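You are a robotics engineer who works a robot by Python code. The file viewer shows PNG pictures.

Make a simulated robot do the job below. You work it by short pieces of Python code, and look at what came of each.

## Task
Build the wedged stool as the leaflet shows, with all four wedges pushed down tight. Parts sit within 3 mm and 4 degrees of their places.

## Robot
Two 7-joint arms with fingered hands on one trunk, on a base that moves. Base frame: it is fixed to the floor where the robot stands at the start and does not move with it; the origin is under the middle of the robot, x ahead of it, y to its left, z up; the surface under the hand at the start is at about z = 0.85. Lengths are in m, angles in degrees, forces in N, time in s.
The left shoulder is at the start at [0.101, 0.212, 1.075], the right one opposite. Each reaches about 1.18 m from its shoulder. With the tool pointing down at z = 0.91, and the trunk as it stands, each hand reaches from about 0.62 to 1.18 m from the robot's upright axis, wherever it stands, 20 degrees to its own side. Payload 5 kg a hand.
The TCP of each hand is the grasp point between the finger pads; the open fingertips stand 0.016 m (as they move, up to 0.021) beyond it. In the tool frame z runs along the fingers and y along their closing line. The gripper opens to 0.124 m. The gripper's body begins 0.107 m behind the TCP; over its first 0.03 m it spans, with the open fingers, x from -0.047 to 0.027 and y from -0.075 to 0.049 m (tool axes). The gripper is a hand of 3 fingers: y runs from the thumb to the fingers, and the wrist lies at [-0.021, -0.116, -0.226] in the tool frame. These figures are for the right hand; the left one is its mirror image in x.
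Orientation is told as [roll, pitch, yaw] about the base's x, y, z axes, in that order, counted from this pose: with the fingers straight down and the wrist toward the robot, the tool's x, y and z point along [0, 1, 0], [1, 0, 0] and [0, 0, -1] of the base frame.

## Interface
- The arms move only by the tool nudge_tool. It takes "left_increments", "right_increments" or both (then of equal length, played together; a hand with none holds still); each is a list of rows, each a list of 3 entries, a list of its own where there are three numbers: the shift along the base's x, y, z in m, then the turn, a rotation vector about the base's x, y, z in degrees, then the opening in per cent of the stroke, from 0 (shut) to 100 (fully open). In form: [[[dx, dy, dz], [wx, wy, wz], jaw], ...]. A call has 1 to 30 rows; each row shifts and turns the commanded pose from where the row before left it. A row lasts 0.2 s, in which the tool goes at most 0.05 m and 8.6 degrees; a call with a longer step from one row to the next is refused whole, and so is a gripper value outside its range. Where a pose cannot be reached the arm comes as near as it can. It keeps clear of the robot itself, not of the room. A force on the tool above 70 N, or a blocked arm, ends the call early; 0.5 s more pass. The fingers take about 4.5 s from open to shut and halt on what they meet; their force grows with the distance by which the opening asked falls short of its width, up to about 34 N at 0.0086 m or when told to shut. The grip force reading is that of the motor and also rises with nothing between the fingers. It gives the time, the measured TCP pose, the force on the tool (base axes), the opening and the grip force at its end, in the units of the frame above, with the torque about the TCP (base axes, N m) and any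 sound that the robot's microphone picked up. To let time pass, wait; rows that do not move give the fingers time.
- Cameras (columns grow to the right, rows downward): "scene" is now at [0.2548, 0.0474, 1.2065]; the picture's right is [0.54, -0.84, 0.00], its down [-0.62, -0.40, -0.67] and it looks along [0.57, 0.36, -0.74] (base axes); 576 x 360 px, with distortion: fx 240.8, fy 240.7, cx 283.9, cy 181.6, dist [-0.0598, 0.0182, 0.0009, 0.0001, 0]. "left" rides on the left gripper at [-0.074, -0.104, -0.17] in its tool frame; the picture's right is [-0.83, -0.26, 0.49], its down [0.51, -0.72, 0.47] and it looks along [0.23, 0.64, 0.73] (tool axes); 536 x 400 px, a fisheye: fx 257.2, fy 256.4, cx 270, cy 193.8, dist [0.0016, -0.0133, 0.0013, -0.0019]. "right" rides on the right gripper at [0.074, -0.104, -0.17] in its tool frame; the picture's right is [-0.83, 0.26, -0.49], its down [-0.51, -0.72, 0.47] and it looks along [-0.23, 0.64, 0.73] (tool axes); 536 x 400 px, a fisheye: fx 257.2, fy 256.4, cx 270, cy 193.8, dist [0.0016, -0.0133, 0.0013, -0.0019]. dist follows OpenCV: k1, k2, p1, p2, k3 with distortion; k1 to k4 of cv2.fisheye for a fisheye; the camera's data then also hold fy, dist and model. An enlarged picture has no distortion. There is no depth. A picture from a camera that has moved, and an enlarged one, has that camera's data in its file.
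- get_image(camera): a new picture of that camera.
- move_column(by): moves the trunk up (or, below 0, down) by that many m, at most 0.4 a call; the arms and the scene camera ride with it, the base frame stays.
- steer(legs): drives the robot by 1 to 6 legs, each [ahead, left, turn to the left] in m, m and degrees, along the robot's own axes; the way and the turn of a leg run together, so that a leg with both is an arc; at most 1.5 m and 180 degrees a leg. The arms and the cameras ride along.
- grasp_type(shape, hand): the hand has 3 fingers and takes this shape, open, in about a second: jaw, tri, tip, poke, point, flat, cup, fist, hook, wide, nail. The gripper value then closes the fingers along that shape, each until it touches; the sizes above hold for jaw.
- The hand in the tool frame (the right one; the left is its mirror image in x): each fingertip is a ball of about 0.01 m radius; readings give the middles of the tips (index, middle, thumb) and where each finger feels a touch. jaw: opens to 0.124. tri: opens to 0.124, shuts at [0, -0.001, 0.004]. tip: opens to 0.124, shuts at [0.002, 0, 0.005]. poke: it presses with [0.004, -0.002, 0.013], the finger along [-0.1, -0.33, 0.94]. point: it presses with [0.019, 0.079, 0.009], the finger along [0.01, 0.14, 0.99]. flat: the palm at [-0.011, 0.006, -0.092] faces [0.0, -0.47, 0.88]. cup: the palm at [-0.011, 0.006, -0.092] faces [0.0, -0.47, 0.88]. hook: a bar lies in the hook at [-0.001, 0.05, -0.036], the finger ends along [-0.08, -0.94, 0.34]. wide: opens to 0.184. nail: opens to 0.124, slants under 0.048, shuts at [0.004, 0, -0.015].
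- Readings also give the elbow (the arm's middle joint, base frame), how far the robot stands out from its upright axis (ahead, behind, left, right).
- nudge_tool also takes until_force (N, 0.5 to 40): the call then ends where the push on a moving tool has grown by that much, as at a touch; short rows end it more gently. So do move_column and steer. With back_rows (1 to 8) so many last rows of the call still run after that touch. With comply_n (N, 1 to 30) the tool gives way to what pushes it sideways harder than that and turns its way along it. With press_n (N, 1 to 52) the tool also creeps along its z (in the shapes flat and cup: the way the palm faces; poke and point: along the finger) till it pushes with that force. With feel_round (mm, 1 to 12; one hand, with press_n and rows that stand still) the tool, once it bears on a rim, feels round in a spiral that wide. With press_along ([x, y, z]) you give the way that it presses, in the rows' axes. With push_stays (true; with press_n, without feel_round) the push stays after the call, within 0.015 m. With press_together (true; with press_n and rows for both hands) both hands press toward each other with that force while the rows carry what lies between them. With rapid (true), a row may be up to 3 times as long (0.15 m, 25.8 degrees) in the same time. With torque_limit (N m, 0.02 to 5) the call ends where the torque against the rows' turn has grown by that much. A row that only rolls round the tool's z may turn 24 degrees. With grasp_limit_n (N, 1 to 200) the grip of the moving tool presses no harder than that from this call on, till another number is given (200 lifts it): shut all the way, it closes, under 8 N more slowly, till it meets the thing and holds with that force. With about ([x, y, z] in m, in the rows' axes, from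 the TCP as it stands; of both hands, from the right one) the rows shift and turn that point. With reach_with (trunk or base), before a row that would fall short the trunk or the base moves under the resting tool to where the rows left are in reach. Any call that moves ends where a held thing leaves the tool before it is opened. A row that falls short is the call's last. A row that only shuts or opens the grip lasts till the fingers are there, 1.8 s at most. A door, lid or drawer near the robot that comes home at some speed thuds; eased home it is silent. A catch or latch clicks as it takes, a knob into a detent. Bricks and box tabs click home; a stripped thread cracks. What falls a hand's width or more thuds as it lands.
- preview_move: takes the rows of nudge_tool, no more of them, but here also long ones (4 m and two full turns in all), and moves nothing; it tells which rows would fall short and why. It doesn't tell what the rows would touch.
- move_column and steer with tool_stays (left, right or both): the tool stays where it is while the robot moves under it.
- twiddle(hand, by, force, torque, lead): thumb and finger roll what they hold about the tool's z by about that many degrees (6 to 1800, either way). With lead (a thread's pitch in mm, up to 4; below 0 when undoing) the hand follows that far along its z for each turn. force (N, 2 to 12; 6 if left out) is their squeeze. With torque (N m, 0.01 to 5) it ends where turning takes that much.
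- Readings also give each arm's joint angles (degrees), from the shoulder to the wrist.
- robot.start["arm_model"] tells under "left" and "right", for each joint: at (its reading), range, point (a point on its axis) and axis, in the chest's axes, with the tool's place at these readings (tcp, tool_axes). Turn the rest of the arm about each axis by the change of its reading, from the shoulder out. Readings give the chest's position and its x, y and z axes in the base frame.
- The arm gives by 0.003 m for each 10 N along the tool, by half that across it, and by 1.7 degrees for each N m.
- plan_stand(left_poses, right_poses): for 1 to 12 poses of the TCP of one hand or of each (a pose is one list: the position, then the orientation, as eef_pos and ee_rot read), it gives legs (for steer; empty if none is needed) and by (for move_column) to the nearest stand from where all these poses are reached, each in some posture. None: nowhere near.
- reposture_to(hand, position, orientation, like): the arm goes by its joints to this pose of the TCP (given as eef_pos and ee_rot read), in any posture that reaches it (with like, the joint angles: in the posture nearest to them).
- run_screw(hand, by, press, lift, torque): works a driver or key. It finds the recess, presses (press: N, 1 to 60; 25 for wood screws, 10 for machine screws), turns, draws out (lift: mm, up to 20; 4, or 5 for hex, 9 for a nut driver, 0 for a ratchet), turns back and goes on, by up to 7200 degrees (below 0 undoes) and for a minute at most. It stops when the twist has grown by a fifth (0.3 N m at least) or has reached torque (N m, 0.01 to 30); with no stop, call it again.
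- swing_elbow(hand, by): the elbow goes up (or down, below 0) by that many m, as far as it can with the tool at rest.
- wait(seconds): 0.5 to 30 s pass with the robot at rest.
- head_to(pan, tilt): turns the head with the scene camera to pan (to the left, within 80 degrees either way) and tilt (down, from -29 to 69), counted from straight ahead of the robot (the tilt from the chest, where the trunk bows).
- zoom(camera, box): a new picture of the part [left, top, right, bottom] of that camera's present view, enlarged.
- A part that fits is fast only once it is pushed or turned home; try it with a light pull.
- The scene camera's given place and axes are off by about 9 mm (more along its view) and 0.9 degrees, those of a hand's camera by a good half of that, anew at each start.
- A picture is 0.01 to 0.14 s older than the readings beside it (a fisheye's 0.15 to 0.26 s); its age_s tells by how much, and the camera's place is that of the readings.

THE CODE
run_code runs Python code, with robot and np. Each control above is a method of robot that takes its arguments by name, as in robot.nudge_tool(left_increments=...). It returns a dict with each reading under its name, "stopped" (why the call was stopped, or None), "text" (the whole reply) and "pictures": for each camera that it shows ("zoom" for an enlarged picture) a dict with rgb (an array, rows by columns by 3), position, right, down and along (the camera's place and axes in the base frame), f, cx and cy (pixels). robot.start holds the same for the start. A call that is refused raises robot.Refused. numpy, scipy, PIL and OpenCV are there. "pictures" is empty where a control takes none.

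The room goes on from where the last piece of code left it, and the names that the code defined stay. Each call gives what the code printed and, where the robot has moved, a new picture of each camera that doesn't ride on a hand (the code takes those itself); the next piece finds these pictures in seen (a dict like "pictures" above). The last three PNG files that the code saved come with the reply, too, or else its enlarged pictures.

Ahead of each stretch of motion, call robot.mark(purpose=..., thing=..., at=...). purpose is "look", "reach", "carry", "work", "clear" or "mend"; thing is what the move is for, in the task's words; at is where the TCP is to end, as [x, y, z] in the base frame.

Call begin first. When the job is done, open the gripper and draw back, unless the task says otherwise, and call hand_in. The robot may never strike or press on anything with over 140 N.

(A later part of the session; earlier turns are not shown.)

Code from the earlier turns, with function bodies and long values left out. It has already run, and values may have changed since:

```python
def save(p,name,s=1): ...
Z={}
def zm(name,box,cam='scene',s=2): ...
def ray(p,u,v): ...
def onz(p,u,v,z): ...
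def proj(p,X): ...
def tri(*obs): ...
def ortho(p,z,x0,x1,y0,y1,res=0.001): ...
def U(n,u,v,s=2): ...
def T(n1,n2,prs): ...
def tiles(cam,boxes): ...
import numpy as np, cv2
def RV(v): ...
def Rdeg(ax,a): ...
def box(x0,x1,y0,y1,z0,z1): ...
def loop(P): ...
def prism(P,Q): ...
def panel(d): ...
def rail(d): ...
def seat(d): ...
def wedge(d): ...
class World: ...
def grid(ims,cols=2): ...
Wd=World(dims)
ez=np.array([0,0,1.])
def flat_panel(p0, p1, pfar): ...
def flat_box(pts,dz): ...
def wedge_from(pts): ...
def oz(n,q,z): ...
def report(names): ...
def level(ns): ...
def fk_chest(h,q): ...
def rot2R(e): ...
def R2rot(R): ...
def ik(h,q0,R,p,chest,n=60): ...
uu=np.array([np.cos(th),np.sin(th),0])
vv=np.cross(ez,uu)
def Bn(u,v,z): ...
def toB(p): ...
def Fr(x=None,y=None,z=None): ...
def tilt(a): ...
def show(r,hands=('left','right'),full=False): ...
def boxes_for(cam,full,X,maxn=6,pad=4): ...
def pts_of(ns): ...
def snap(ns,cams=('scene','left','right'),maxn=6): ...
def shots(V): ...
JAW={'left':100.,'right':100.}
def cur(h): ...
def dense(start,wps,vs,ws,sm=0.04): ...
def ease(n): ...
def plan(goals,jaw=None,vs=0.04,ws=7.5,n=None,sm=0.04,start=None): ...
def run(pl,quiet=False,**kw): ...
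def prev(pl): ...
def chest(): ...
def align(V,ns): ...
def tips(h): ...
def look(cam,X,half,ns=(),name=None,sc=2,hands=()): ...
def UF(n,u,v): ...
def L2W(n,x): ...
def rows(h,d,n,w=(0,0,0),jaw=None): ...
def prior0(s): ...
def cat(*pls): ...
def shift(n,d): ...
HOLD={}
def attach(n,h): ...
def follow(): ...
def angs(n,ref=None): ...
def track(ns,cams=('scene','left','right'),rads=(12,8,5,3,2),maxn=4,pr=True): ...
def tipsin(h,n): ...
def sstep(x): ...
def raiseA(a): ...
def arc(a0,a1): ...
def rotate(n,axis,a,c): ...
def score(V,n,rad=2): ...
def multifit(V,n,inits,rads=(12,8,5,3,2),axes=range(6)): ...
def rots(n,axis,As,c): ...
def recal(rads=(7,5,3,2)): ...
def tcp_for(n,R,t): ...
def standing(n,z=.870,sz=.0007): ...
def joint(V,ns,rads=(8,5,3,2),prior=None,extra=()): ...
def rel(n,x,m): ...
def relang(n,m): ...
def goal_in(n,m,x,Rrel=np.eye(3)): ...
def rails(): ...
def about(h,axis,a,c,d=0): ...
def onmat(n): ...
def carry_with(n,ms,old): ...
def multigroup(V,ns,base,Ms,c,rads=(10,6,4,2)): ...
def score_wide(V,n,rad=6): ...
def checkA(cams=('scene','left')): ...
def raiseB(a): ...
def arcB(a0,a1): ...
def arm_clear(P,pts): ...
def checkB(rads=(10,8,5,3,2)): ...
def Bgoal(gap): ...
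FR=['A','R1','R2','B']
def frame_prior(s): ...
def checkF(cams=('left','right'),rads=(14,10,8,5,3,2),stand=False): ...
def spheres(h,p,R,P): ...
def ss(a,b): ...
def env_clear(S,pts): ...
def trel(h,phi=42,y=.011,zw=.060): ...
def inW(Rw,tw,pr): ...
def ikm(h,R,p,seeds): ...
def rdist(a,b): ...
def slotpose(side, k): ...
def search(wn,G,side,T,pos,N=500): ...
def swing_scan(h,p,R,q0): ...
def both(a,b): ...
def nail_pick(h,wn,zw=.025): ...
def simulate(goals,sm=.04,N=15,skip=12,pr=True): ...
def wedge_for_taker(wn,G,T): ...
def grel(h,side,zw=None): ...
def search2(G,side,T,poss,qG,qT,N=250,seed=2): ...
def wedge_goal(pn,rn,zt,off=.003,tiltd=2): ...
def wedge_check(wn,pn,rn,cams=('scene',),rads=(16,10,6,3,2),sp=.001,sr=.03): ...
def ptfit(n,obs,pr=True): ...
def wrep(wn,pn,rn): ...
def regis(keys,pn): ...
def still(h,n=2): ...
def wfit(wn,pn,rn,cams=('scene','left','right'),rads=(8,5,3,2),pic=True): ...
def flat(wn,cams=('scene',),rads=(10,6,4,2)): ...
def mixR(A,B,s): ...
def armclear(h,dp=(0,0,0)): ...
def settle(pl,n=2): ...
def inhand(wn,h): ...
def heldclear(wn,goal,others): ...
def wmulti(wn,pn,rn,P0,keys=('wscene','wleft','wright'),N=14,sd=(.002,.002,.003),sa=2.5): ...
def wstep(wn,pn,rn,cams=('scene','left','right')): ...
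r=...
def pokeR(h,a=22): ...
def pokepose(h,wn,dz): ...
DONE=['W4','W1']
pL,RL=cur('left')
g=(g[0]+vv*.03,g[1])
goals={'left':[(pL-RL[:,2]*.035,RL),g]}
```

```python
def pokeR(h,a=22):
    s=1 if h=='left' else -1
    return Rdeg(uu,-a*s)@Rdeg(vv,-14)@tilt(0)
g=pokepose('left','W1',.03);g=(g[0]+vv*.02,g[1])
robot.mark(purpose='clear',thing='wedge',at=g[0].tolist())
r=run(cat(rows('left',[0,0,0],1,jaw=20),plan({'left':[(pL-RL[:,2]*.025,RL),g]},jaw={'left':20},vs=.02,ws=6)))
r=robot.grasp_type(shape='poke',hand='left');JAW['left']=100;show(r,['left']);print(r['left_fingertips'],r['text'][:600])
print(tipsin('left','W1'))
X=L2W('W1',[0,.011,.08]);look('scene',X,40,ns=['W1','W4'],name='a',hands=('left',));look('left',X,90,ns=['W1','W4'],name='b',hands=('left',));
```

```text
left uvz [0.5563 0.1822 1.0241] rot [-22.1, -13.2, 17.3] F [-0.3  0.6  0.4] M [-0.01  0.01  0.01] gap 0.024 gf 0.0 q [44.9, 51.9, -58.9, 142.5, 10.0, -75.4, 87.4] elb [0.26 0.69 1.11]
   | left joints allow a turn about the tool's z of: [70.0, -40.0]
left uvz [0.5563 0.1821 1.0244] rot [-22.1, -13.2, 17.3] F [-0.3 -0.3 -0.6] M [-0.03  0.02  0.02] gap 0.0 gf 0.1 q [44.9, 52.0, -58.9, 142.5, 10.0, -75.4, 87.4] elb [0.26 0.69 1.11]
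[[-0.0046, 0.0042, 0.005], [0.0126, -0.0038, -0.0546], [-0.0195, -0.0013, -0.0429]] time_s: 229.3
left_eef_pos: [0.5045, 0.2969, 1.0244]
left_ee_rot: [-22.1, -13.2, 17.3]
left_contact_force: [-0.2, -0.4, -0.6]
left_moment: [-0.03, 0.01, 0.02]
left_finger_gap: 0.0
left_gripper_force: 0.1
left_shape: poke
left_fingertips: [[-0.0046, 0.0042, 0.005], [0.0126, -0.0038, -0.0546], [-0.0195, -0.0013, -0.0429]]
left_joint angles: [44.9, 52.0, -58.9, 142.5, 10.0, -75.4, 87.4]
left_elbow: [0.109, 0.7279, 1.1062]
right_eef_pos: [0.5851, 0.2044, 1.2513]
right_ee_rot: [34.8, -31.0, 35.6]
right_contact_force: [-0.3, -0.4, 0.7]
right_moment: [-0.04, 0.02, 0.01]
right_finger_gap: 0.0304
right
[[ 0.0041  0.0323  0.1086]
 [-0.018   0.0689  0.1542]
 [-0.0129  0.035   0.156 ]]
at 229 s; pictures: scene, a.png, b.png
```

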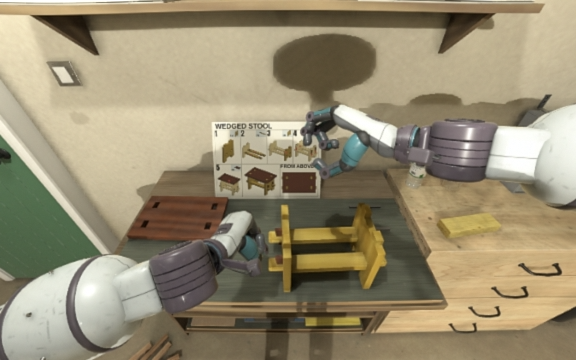

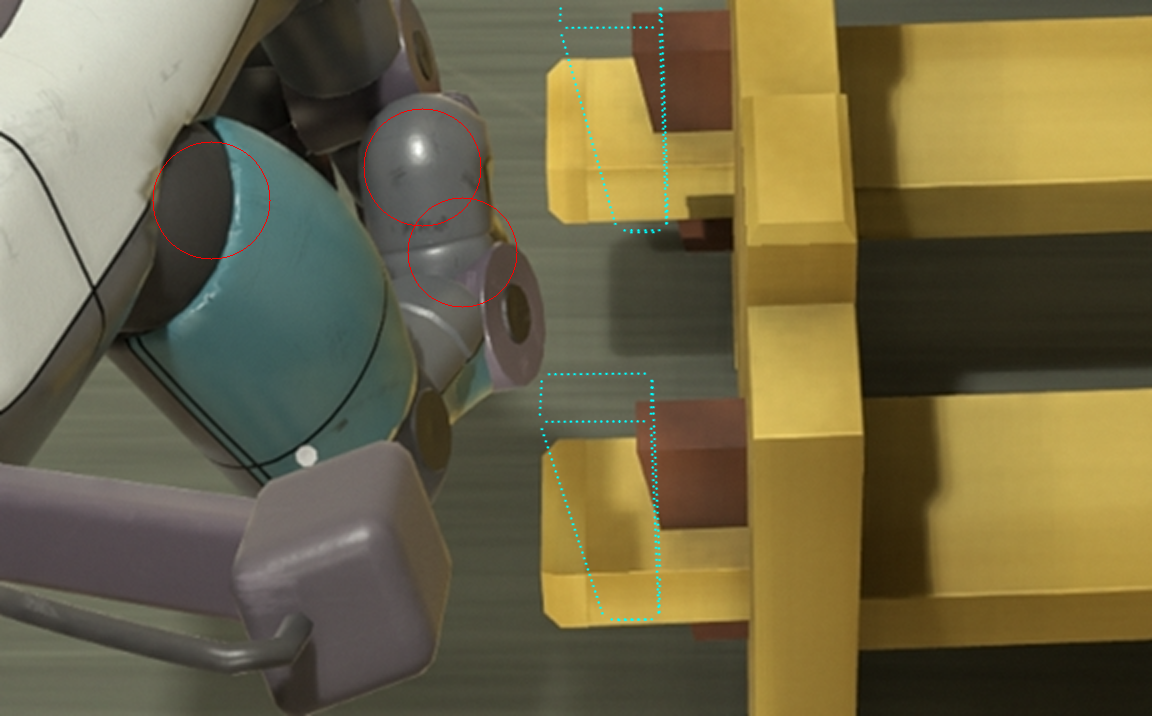

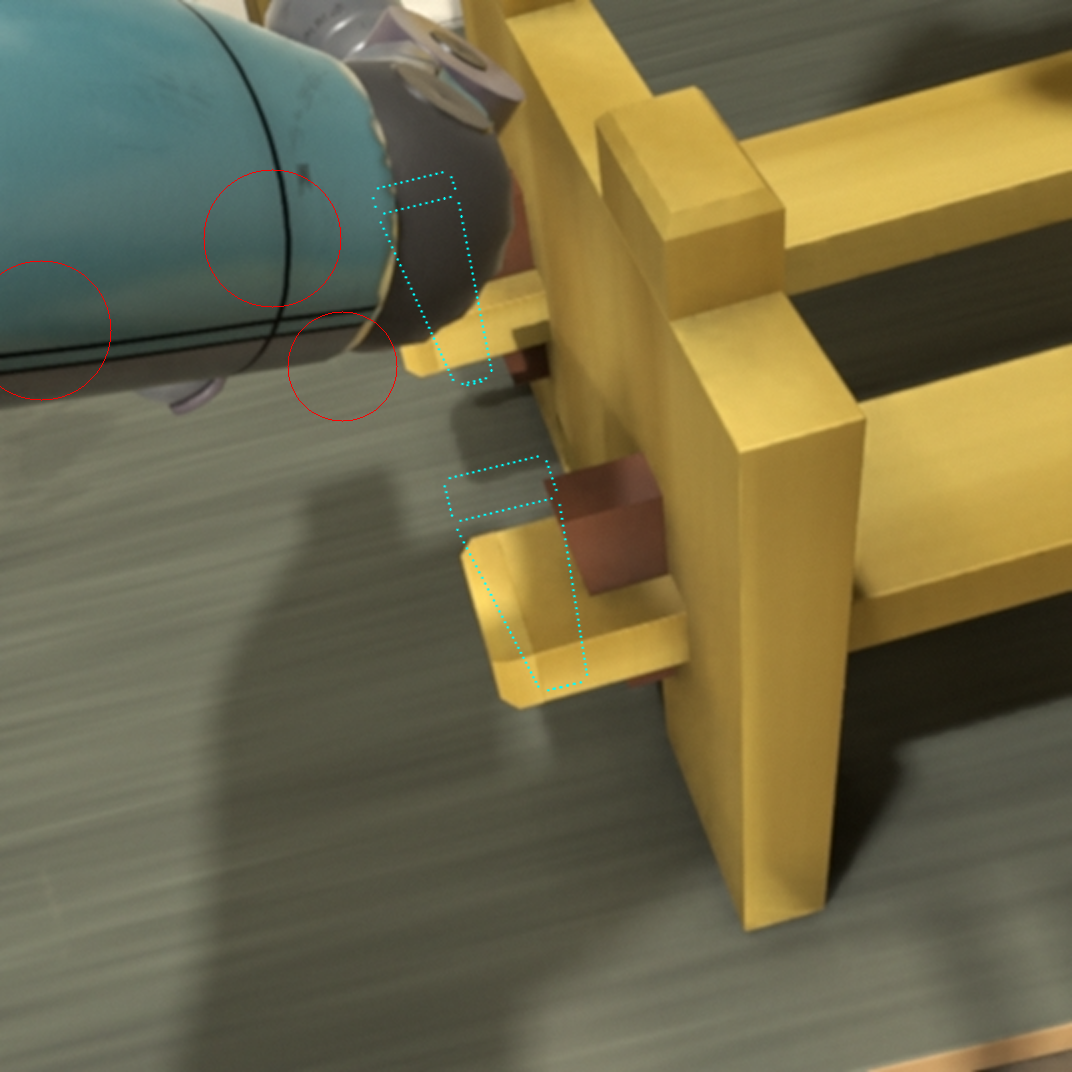

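```python
def ray(k,px,sc=2):
    p=Z[k];Rc,o=Wd.pose(p);a=(np.array(px)+.5)/sc-.5;d=Rc@np.array([(a[0]-p['cx'])/p['f'],(a[1]-p['cy'])/p['f'],1]);return o,d/np.linalg.norm(d)
def tri2(obs):
    A_=np.zeros((3,3));b=np.zeros(3)
    for k,px in obs:
        o,d=ray(k,px);M=np.eye(3)-np.outer(d,d);A_+=M;b+=M@o
    return np.linalg.solve(A_,b)
Xk=tri2([('a',(516,313)),('b',(475,55))]);p,R=cur('left');print('knuckle',toB(Xk),R.T@(Xk-p))
Xc=tri2([('a',(754,437)),('b',(740,453))]);d=Xc-L2W('A',[-.085,.009,.17]);print(toB(d));d[2]=0
for n in FR+DONE: shift(n,d)
V=checkF(('scene','left','right'))
```

```text
knuckle [0.4634 0.1566 1.1483] [-0.0697 -0.064  -0.1252]
[-0.0056 -0.0189  0.0025]
n 1020 med 0.183 in1 0.932
n 4981 med 0.237 in1 0.936
('left', 86) [ 0.3  0.7  0.3  0.4 -0.1  2.1]
('right', 86) [ 0.1  1.3 -1.1 -2.6 -0.8  0.9]
A [0.5993 0.1195 0.8695] [ 0.05 -0.11  1.95]
B [ 0.606  -0.1016  0.8693] [-0.05 -0.15  1.96]
R1 shoulder gaps mm [0.  1.6]
R2 shoulder gaps mm [ 5.6 -4. ]
at 229 s; pictures: 1264_zoom.png, 1265_zoom.png, 1266_zoom.png
```

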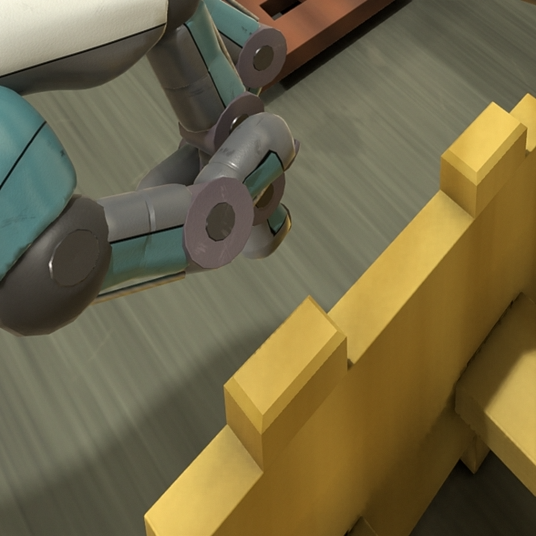

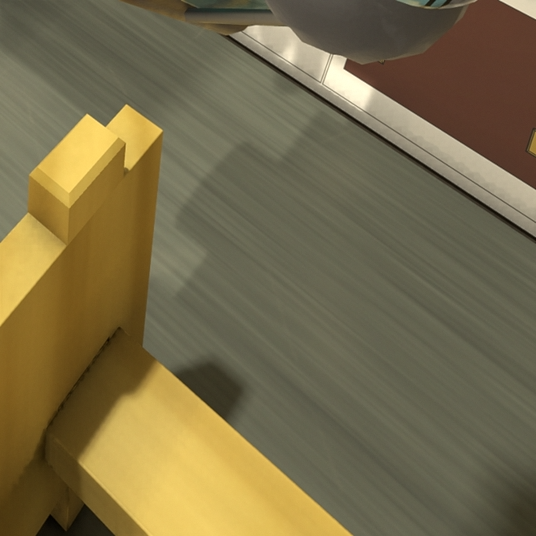

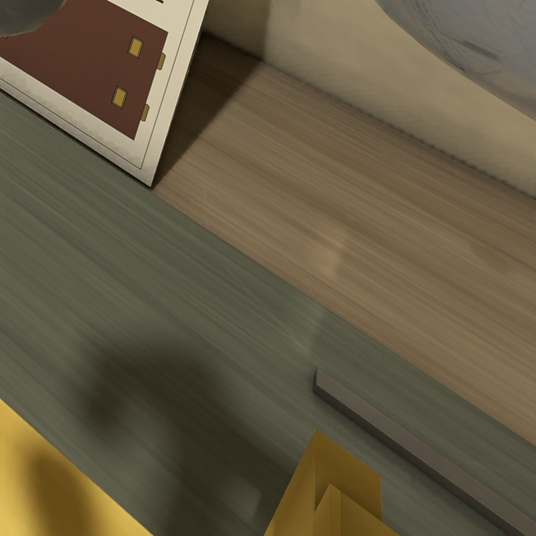

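```python
shift('R2',Wd.obj['A'][0][:,1]*.0056);Wd.obj['W1']=slotpose('left',-1);Wd.obj['W4']=slotpose('left',1)
V=checkF(('left','right'),stand=True);Wd.obj['W1']=slotpose('left',-1);Wd.obj['W4']=slotpose('left',1)
X=cur('left')[0]+ez*.02
look('scene',X,40,ns=FR+DONE,name='a',hands=('left',));look('right',X,70,ns=FR+DONE,name='b',hands=('left',));
look('scene',L2W('B',[0,0,.1]),50,ns=FR,name='c');
```

```text
n 1047 med 0.18 in1 0.942
n 4030 med 0.236 in1 0.935
('left', 87) [-0.   0.6  0.1  0.2  0.3  2.2]
('right', 87) [ 0.1  1.1 -1.  -2.9 -1.   1. ]
A [0.5993 0.1195 0.8695] [ 0.07 -0.08  1.92]
B [ 0.6059 -0.1016  0.8696] [-0.07 -0.11  1.97]
R1 shoulder gaps mm [0.1 1.6]
R2 shoulder gaps mm [-0.   1.7]
at 229 s; pictures: a.png, b.png, c.png
```

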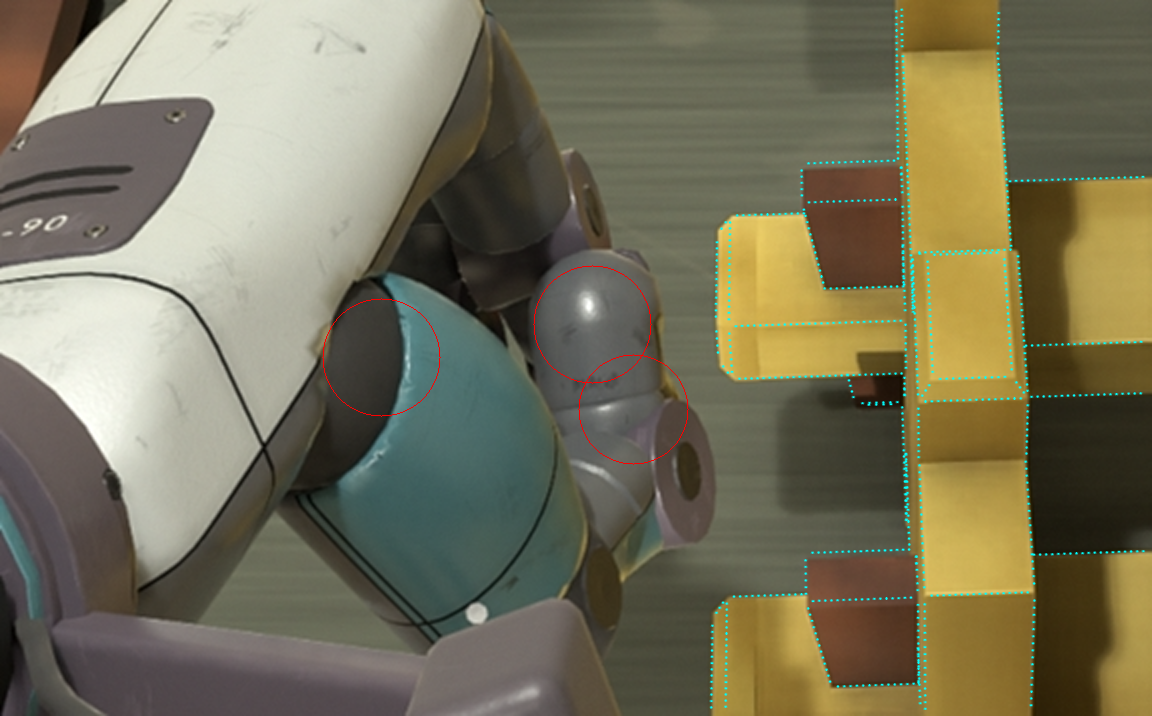

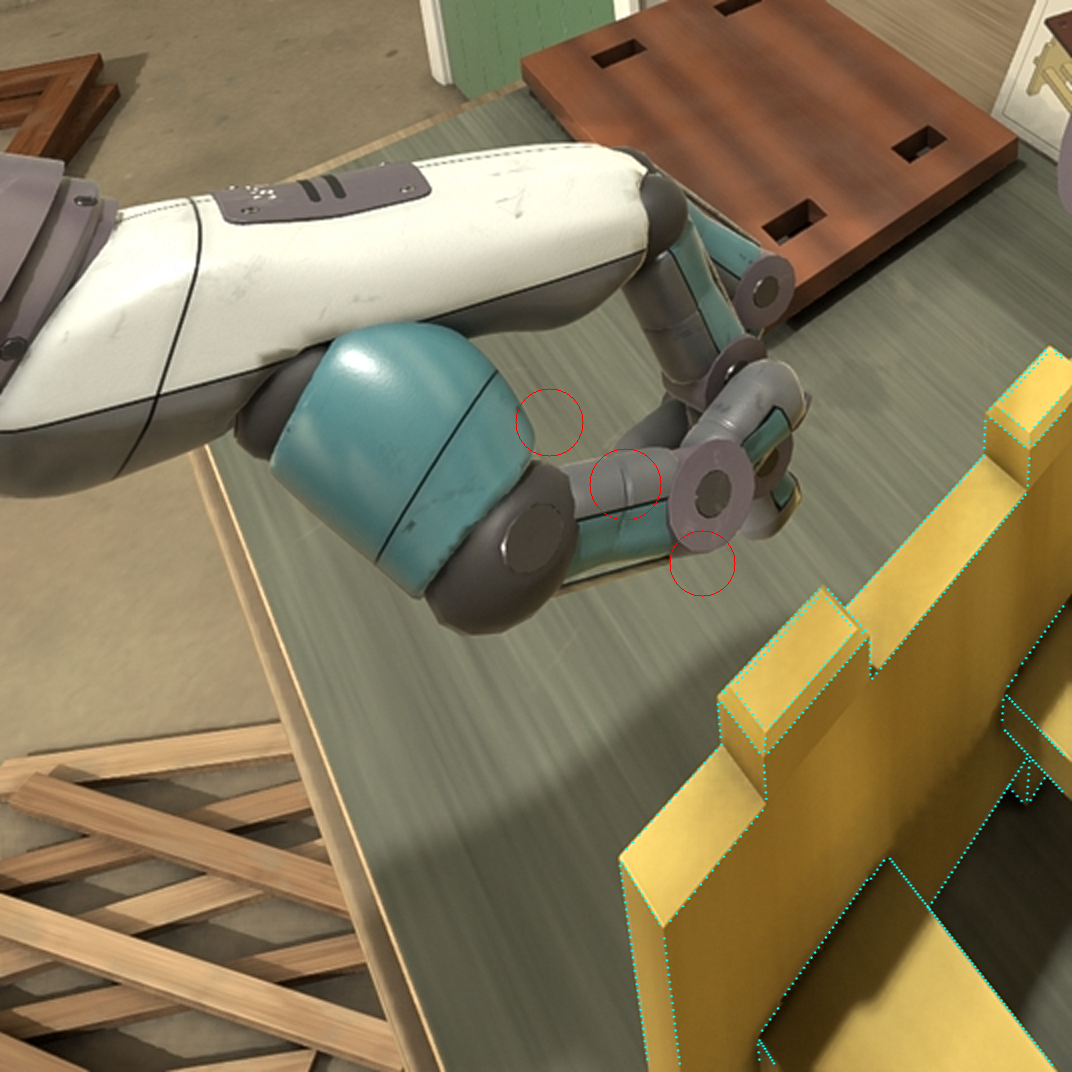

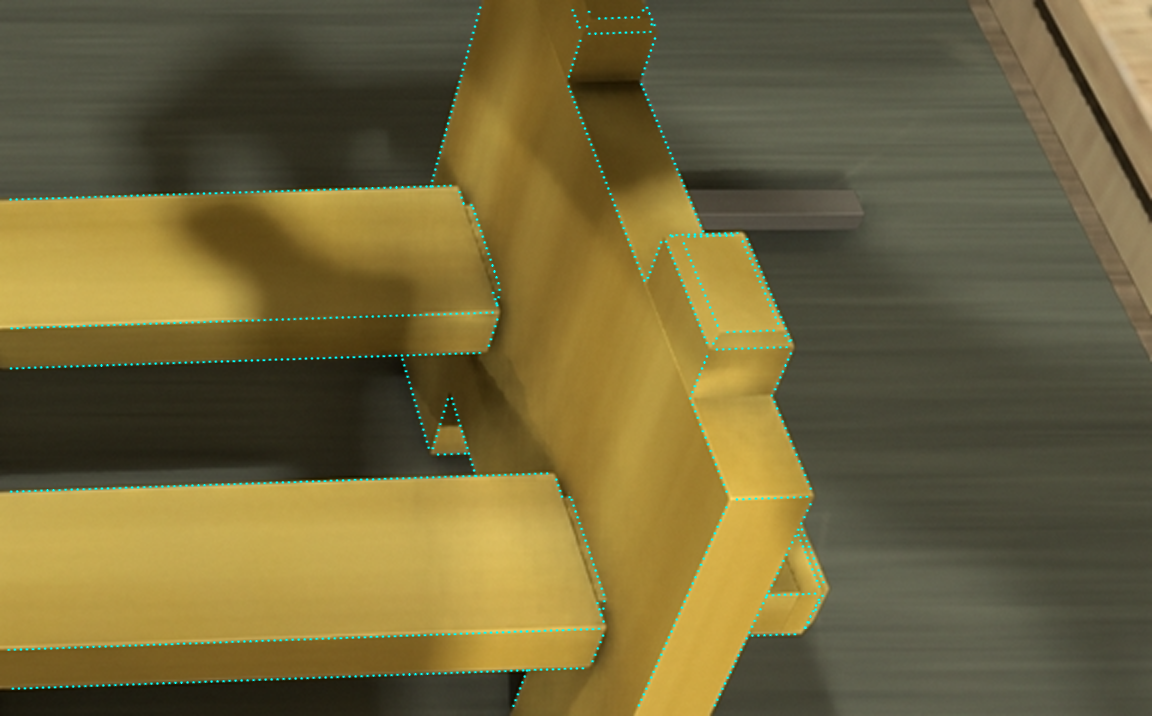

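```python
r=robot.wait(seconds=.5);show(r,['left']);print(r['left_fingertips'])
look('scene',X,40,ns=FR+DONE,name='a',hands=('left',));look('right',X,70,ns=FR+DONE,name='b',hands=('left',));
```

```text
left uvz [0.5564 0.1821 1.0243] rot [-22.1, -13.2, 17.3] F [-0.8  0.2 -0.7] M [-0.   -0.02  0.01] gap 0.0 gf 0.1 q [44.9, 51.9, -58.9, 142.5, 10.0, -75.4, 87.4] elb [0.26 0.69 1.11]
   | left_mean force: [0.08, 0.29, -0.01]
   | right_mean force: [0.26, -0.12, 0.2]
[[-0.0048, -0.0002, 0.004], [0.0128, -0.0043, -0.0558], [-0.0111, -0.0067, -0.046]]
at 230 s; pictures: scene, a.png, b.png
```

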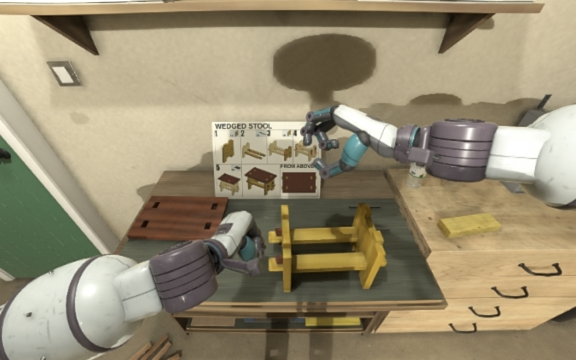

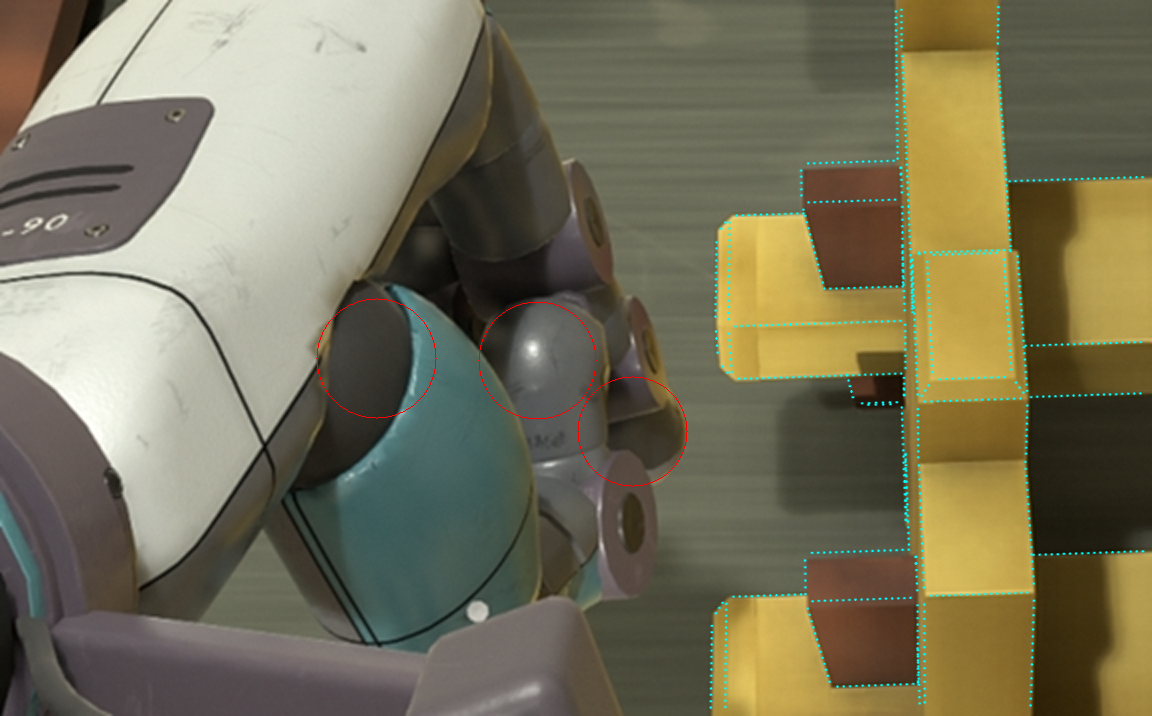

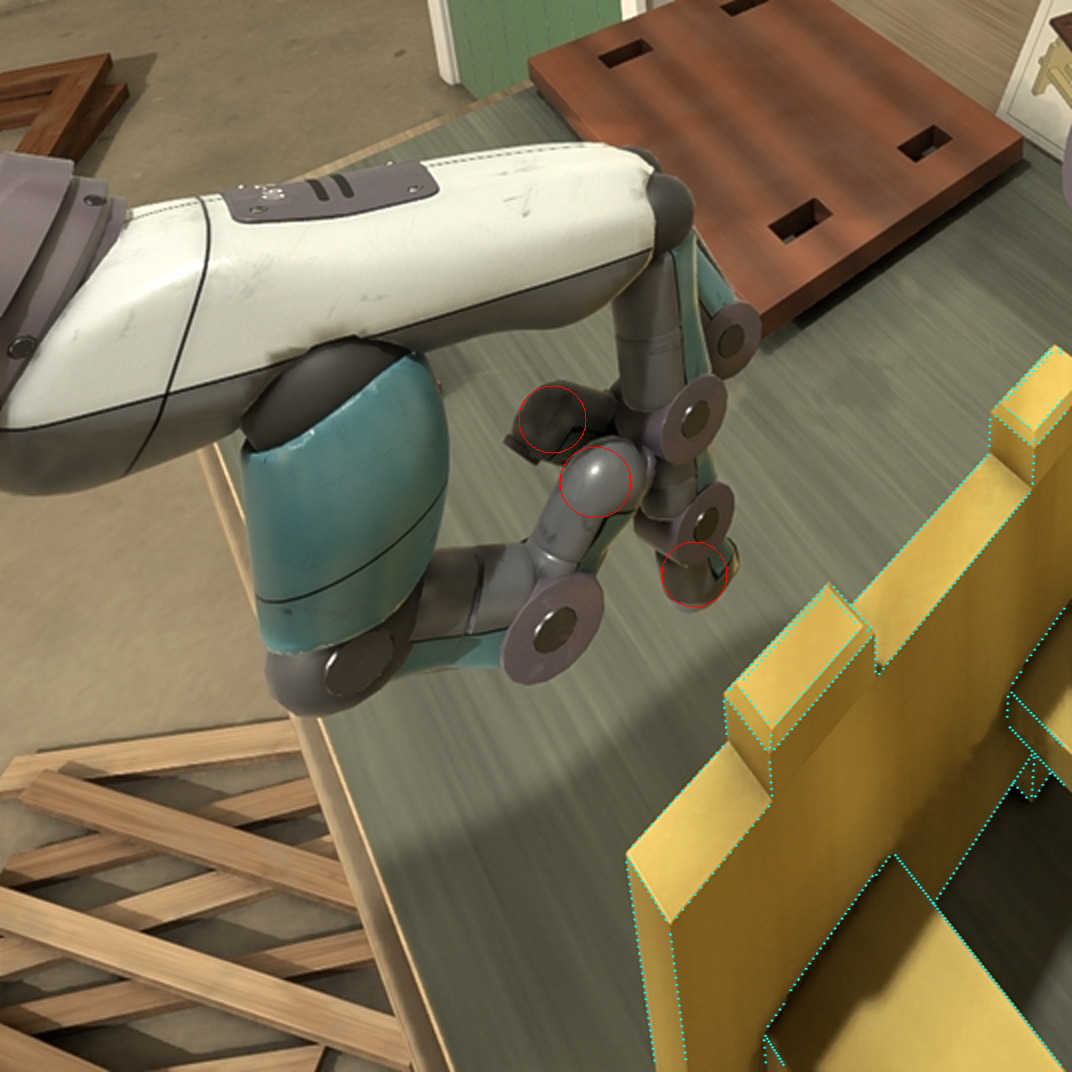

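```python
p,R=cur('left');KN=[R.T@(tri2([('a',a),('b',b)])-p) for a,b in (((630,523),(553,630)),((650,348),(706,524)),((595,220),(696,418)))];print(np.round(KN,4))
def pokeR(h,a=25,pitch=14):
    s=1 if h=='left' else -1;Y=Rdeg(ez,angs('A')[2])
    return Y@Rdeg(uu,-a*s)@Rdeg(vv,-pitch)@tilt(0)
def pokepose(h,wn,dz,y=.012):
    R=pokeR(h);s=1 if h=='left' else -1;c=np.array([-.0048*s,.0005,.004])
    return L2W(wn,[0,y,.07])+ez*(.0097+dz)-R@c,R
g=pokepose('left','W1',0);RA_,tA=Wd.obj['A']
for k in KN: print(RA_.T@(g[0]+g[1]@k-tA)-[0,.009,0])
simulate({'left':[pokepose('left','W1',.02),g]});prev(plan({'left':[pokepose('left','W1',.02),g]}))
```

```text
[[-0.0189 -0.0301 -0.0298]
 [-0.0162  0.0067 -0.013 ]
 [-0.0202  0.0175 -0.0426]]
[-0.0829  0.01    0.1528]
[-0.0431  0.0093  0.1448]
[-0.0397  0.0189  0.1749]
L err 0.000 fingers 0.013 arm 0.047 table 0.184 leaflet 0.345 | R err 0.000 fingers 0.176 arm 0.217 table 0.401 leaflet 0.418 | hands 0.144 {'left': [42, 46, -61, 140, 3, -76, 91], 'right': [118, 66, -112, 133, 21, -15, 103]}
4 rows: every row is in reach
left fingertips at the last pose, as now bent (base frame): [[0.51, 0.254, 0.993], [0.483, 0.289, 1.037], [0.489, 0.263, 1.038]]
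at 230 s; pictures: scene
```

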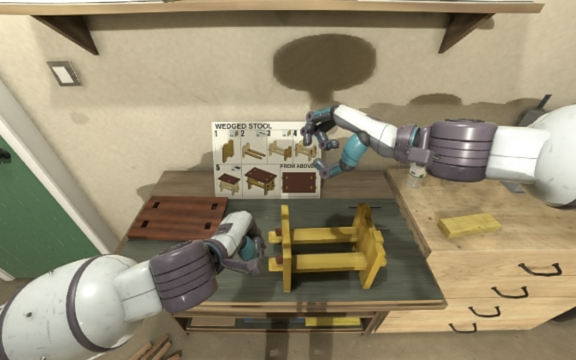

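```python
g=pokepose('left','W1',.004)
robot.mark(purpose='reach',thing='wedge',at=g[0].tolist())
r=run(settle(plan({'left':[pokepose('left','W1',.025,y=.018),g]},vs=.015,ws=4)))
print(tipsin('left','W1'))
X=L2W('W1',[0,.011,.07]);look('scene',X,26,ns=FR+DONE,name='a',hands=('left',));look('left',X,50,ns=FR+DONE,name='b',hands=('left',));
```

```text
left uvz [0.5507 0.1434 0.9998] rot [-25.8, -12.8, 20.5] F [0.4 0.  0.7] M [ 0.02  0.03 -0.01] gap 0.0 gf 0.1 q [42.3, 46.4, -61.8, 140.4, 2.7, -76.8, 91.7] elb [0.26 0.66 1.07]
   | left_mean force: [-0.06, -0.27, -0.29]
   | right_mean force: [-0.08, 0.09, 0.03]
   | left joints allow a turn about the tool's z of: [340.0, -40.0]
[[-0.0017  0.0106  0.0848]
 [-0.0204  0.0508  0.1289]
 [-0.0204  0.028   0.1306]]
at 232 s; pictures: scene, a.png, b.png
```

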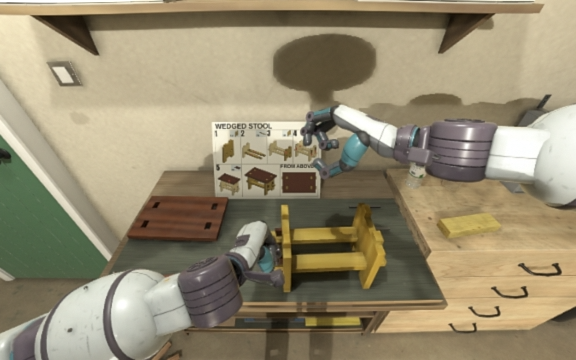

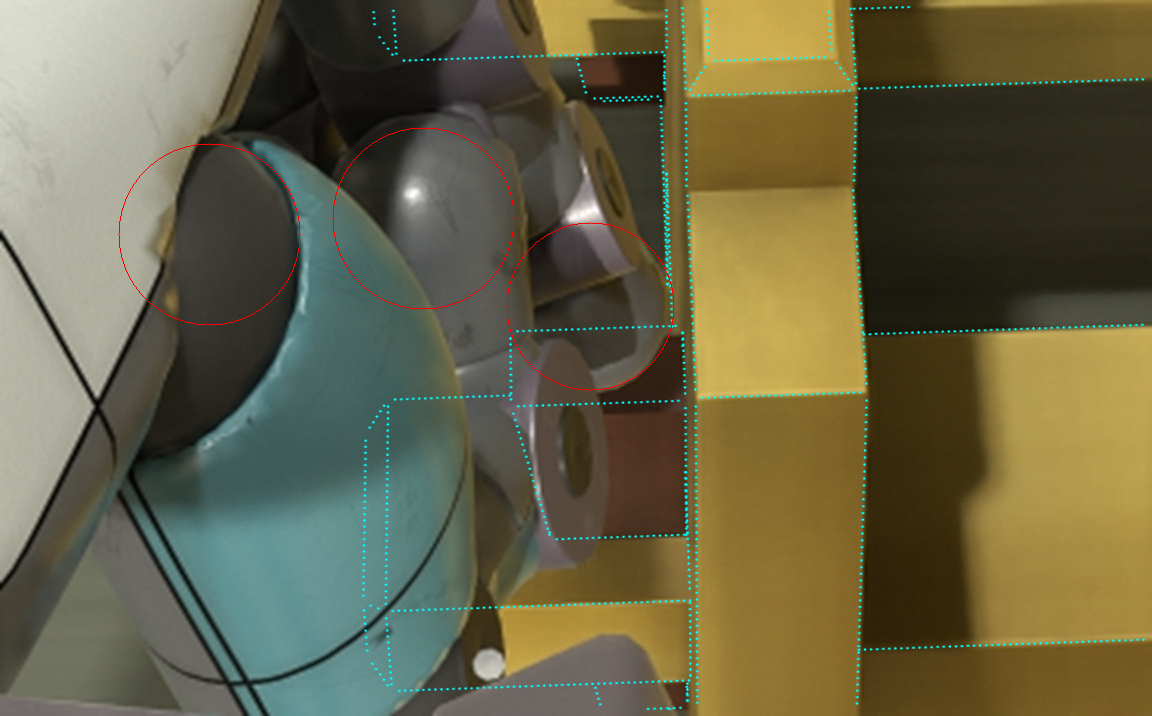

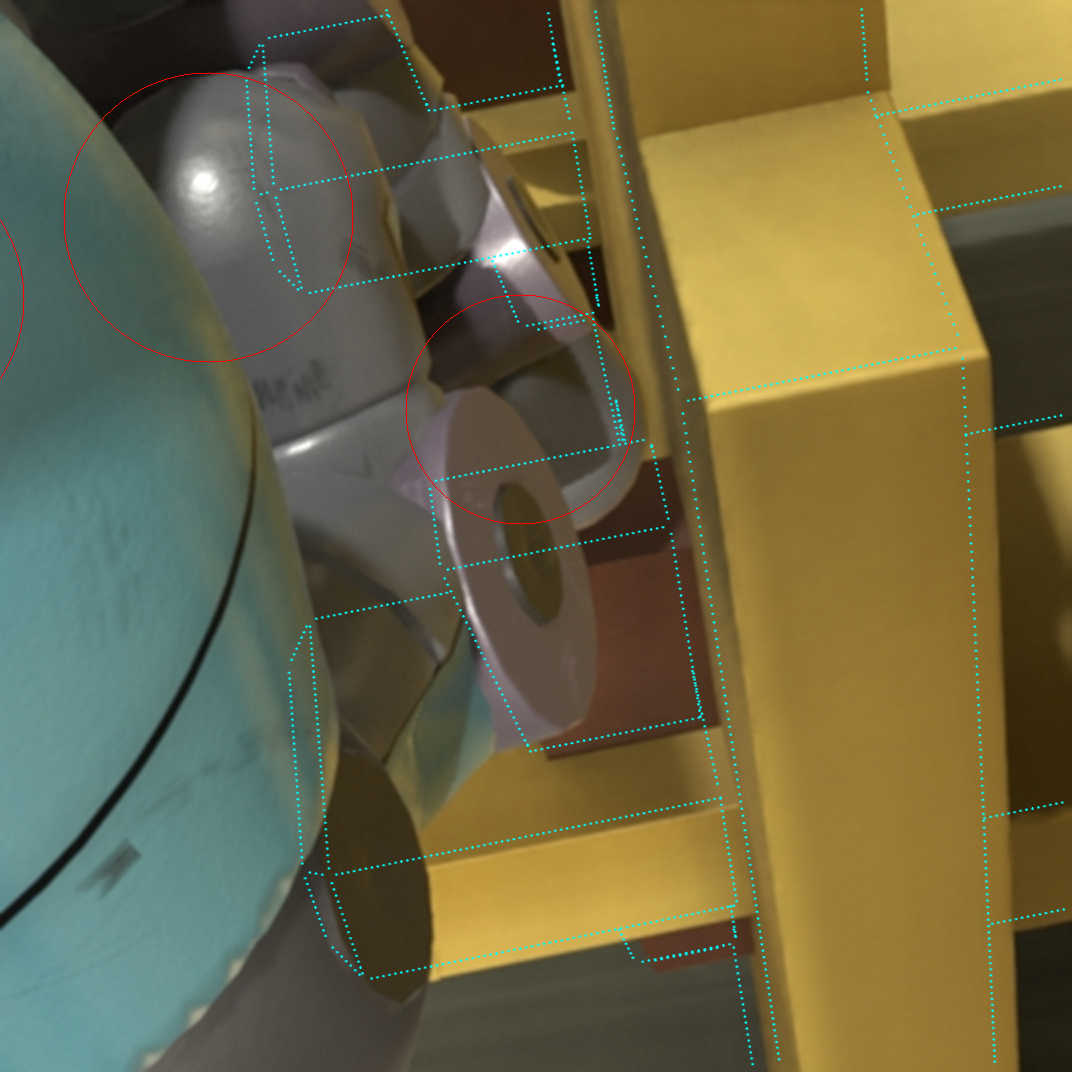

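```python
robot.mark(purpose='work',thing='wedge',at=(cur('left')[0]-ez*.008).tolist())
r=run(rows('left',uu*.0015+vv*.001-ez*.004,1),quiet=True)
r=run(rows('left',[0,0,0],8),press_n=30,press_along=[0,0,-1]);print(r['left_fingertips'],tipsin('left','W1'));print([l for l in r['text'].split('\n') if 'sound' in l or 'press' in l])
look('scene',X,26,ns=FR+DONE,name='a',hands=('left',));look('left',X,50,ns=[],name='b',hands=('left',));
```

```text
left uvz [0.5513 0.1459 0.9888] rot [-26.7, -13.1, 20.7] F [ 0.6 -1.1 27.8] M [-0.17 -0.04  0.01] gap 0.0 gf 0.1 q [40.7, 46.9, -61.5, 139.3, 1.3, -74.1, 92.4] elb [0.26 0.66 1.07]
   | left_mean force: [0.95, -0.2, 21.41]
   | left_touch: [[-0.0022, -0.0012, 0.0094], -, -]
   | right_mean force: [0.13, 0.07, -0.19]
   | left joints allow a turn about the tool's z of: [340.0, -50.0]
[[-0.0045, 0.001, 0.0046], [0.0128, -0.0043, -0.0558], [-0.0074, -0.0044, -0.0495]] [[ 0.0002  0.0132  0.0735]
 [-0.0201  0.0538  0.1173]
 [-0.0186  0.033   0.1206]]
[]
at 234 s; pictures: scene, a.png, b.png
```

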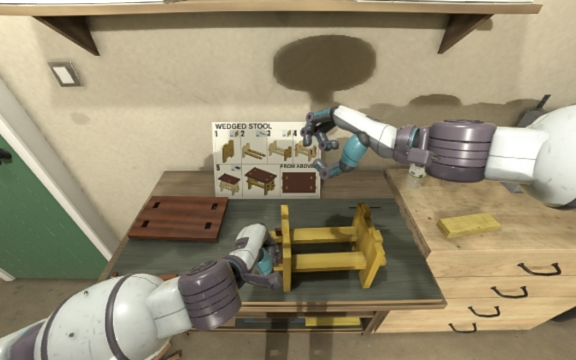

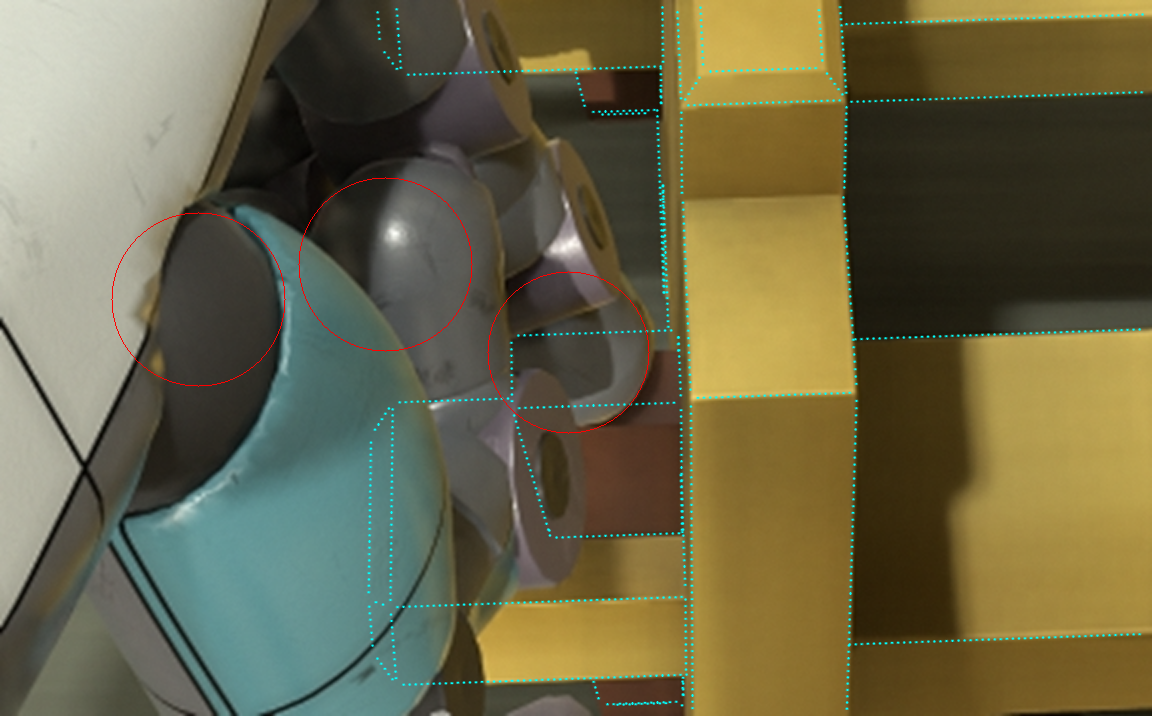

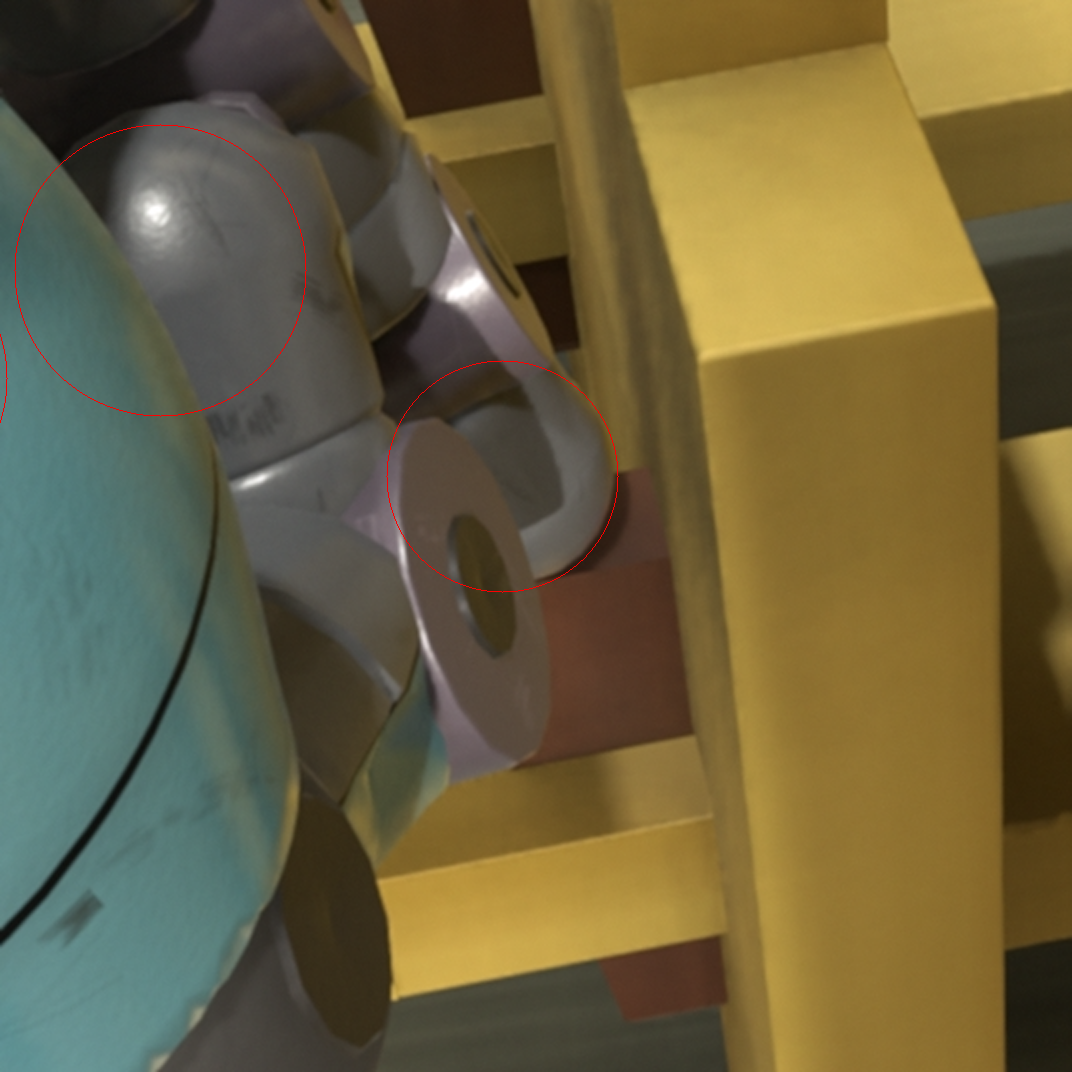

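```python
def wdepth(wn,pn,cams,z0=None,pic=True):
    keys=[]
    for c in cams: look(c,L2W(wn,[0,.008,.04]),24 if c=='scene' else 50,name='d'+c);keys.append('d'+c)
    regis(keys,pn);V=[Z[k] for k in keys];R,t=Wd.obj[wn];best=[]
    for dz in np.arange(-.008,.0081,.002):
        Wd.obj[wn]=(R,t+ez*dz)
        try: Wd.fit([(V,FR+DONE)],[('obj',wn,(2,))],rads=(6,4,2),verbose=False);best.append((score(V,wn),Wd.obj[wn]))
        except Exception: pass
    Wd.obj[wn]=max(best,key=lambda x:x[0])[1];print(wn,'depth mm',round((.0878-rel(wn,[0,0,0],pn)[2])*1000,1))
    return [Wd.draw(p,FR+DONE,1) for p in V]
im=wdepth('W1','A',('scene','left'))
g=pokepose('left','W4',.004,y=.0125);g=(g[0]+uu*.0005,g[1]);p,R=cur('left')
robot.mark(purpose='reach',thing='wedge',at=g[0].tolist())
r=run(settle(plan({'left':[(p+ez*.022+vv*.004,None),(g[0]+ez*.012+vv*.004,g[1]),g]},vs=.02,ws=4,sm=.01)));print(tipsin('left','W4'))
im+=wdepth('W1','A',('scene','left'))+wdepth('W4','A',('scene','left'));save(grid(im,2),'g.png')
```

```text
W1 depth mm 47.6
left uvz [0.645  0.1473 0.9867] rot [-25.1, -12.2, 20.3] F [-0.6  0.1  0.9] M [-0.01  0.01  0.  ] gap 0.0 gf 0.1 q [47.5, 43.8, -59.6, 128.5, 10.0, -69.9, 87.4] elb [0.3  0.64 1.08]
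   | left_mean force: [0.0, -0.27, 0.58]
   | left_touch: [[-0.0016, -0.0006, 0.0122], -, -]
   | right_mean force: [-0.08, -0.05, -0.21]
   | left joints allow a turn about the tool's z of: [340.0, -90.0]
[[ 0.0039  0.0116  0.0711]
 [-0.0154  0.0511  0.1162]
 [-0.0132  0.0304  0.1196]]
W1 depth mm 48.3
W4 depth mm 52.4
at 236 s; pictures: scene, dscene.png, dleft.png, g.png
```

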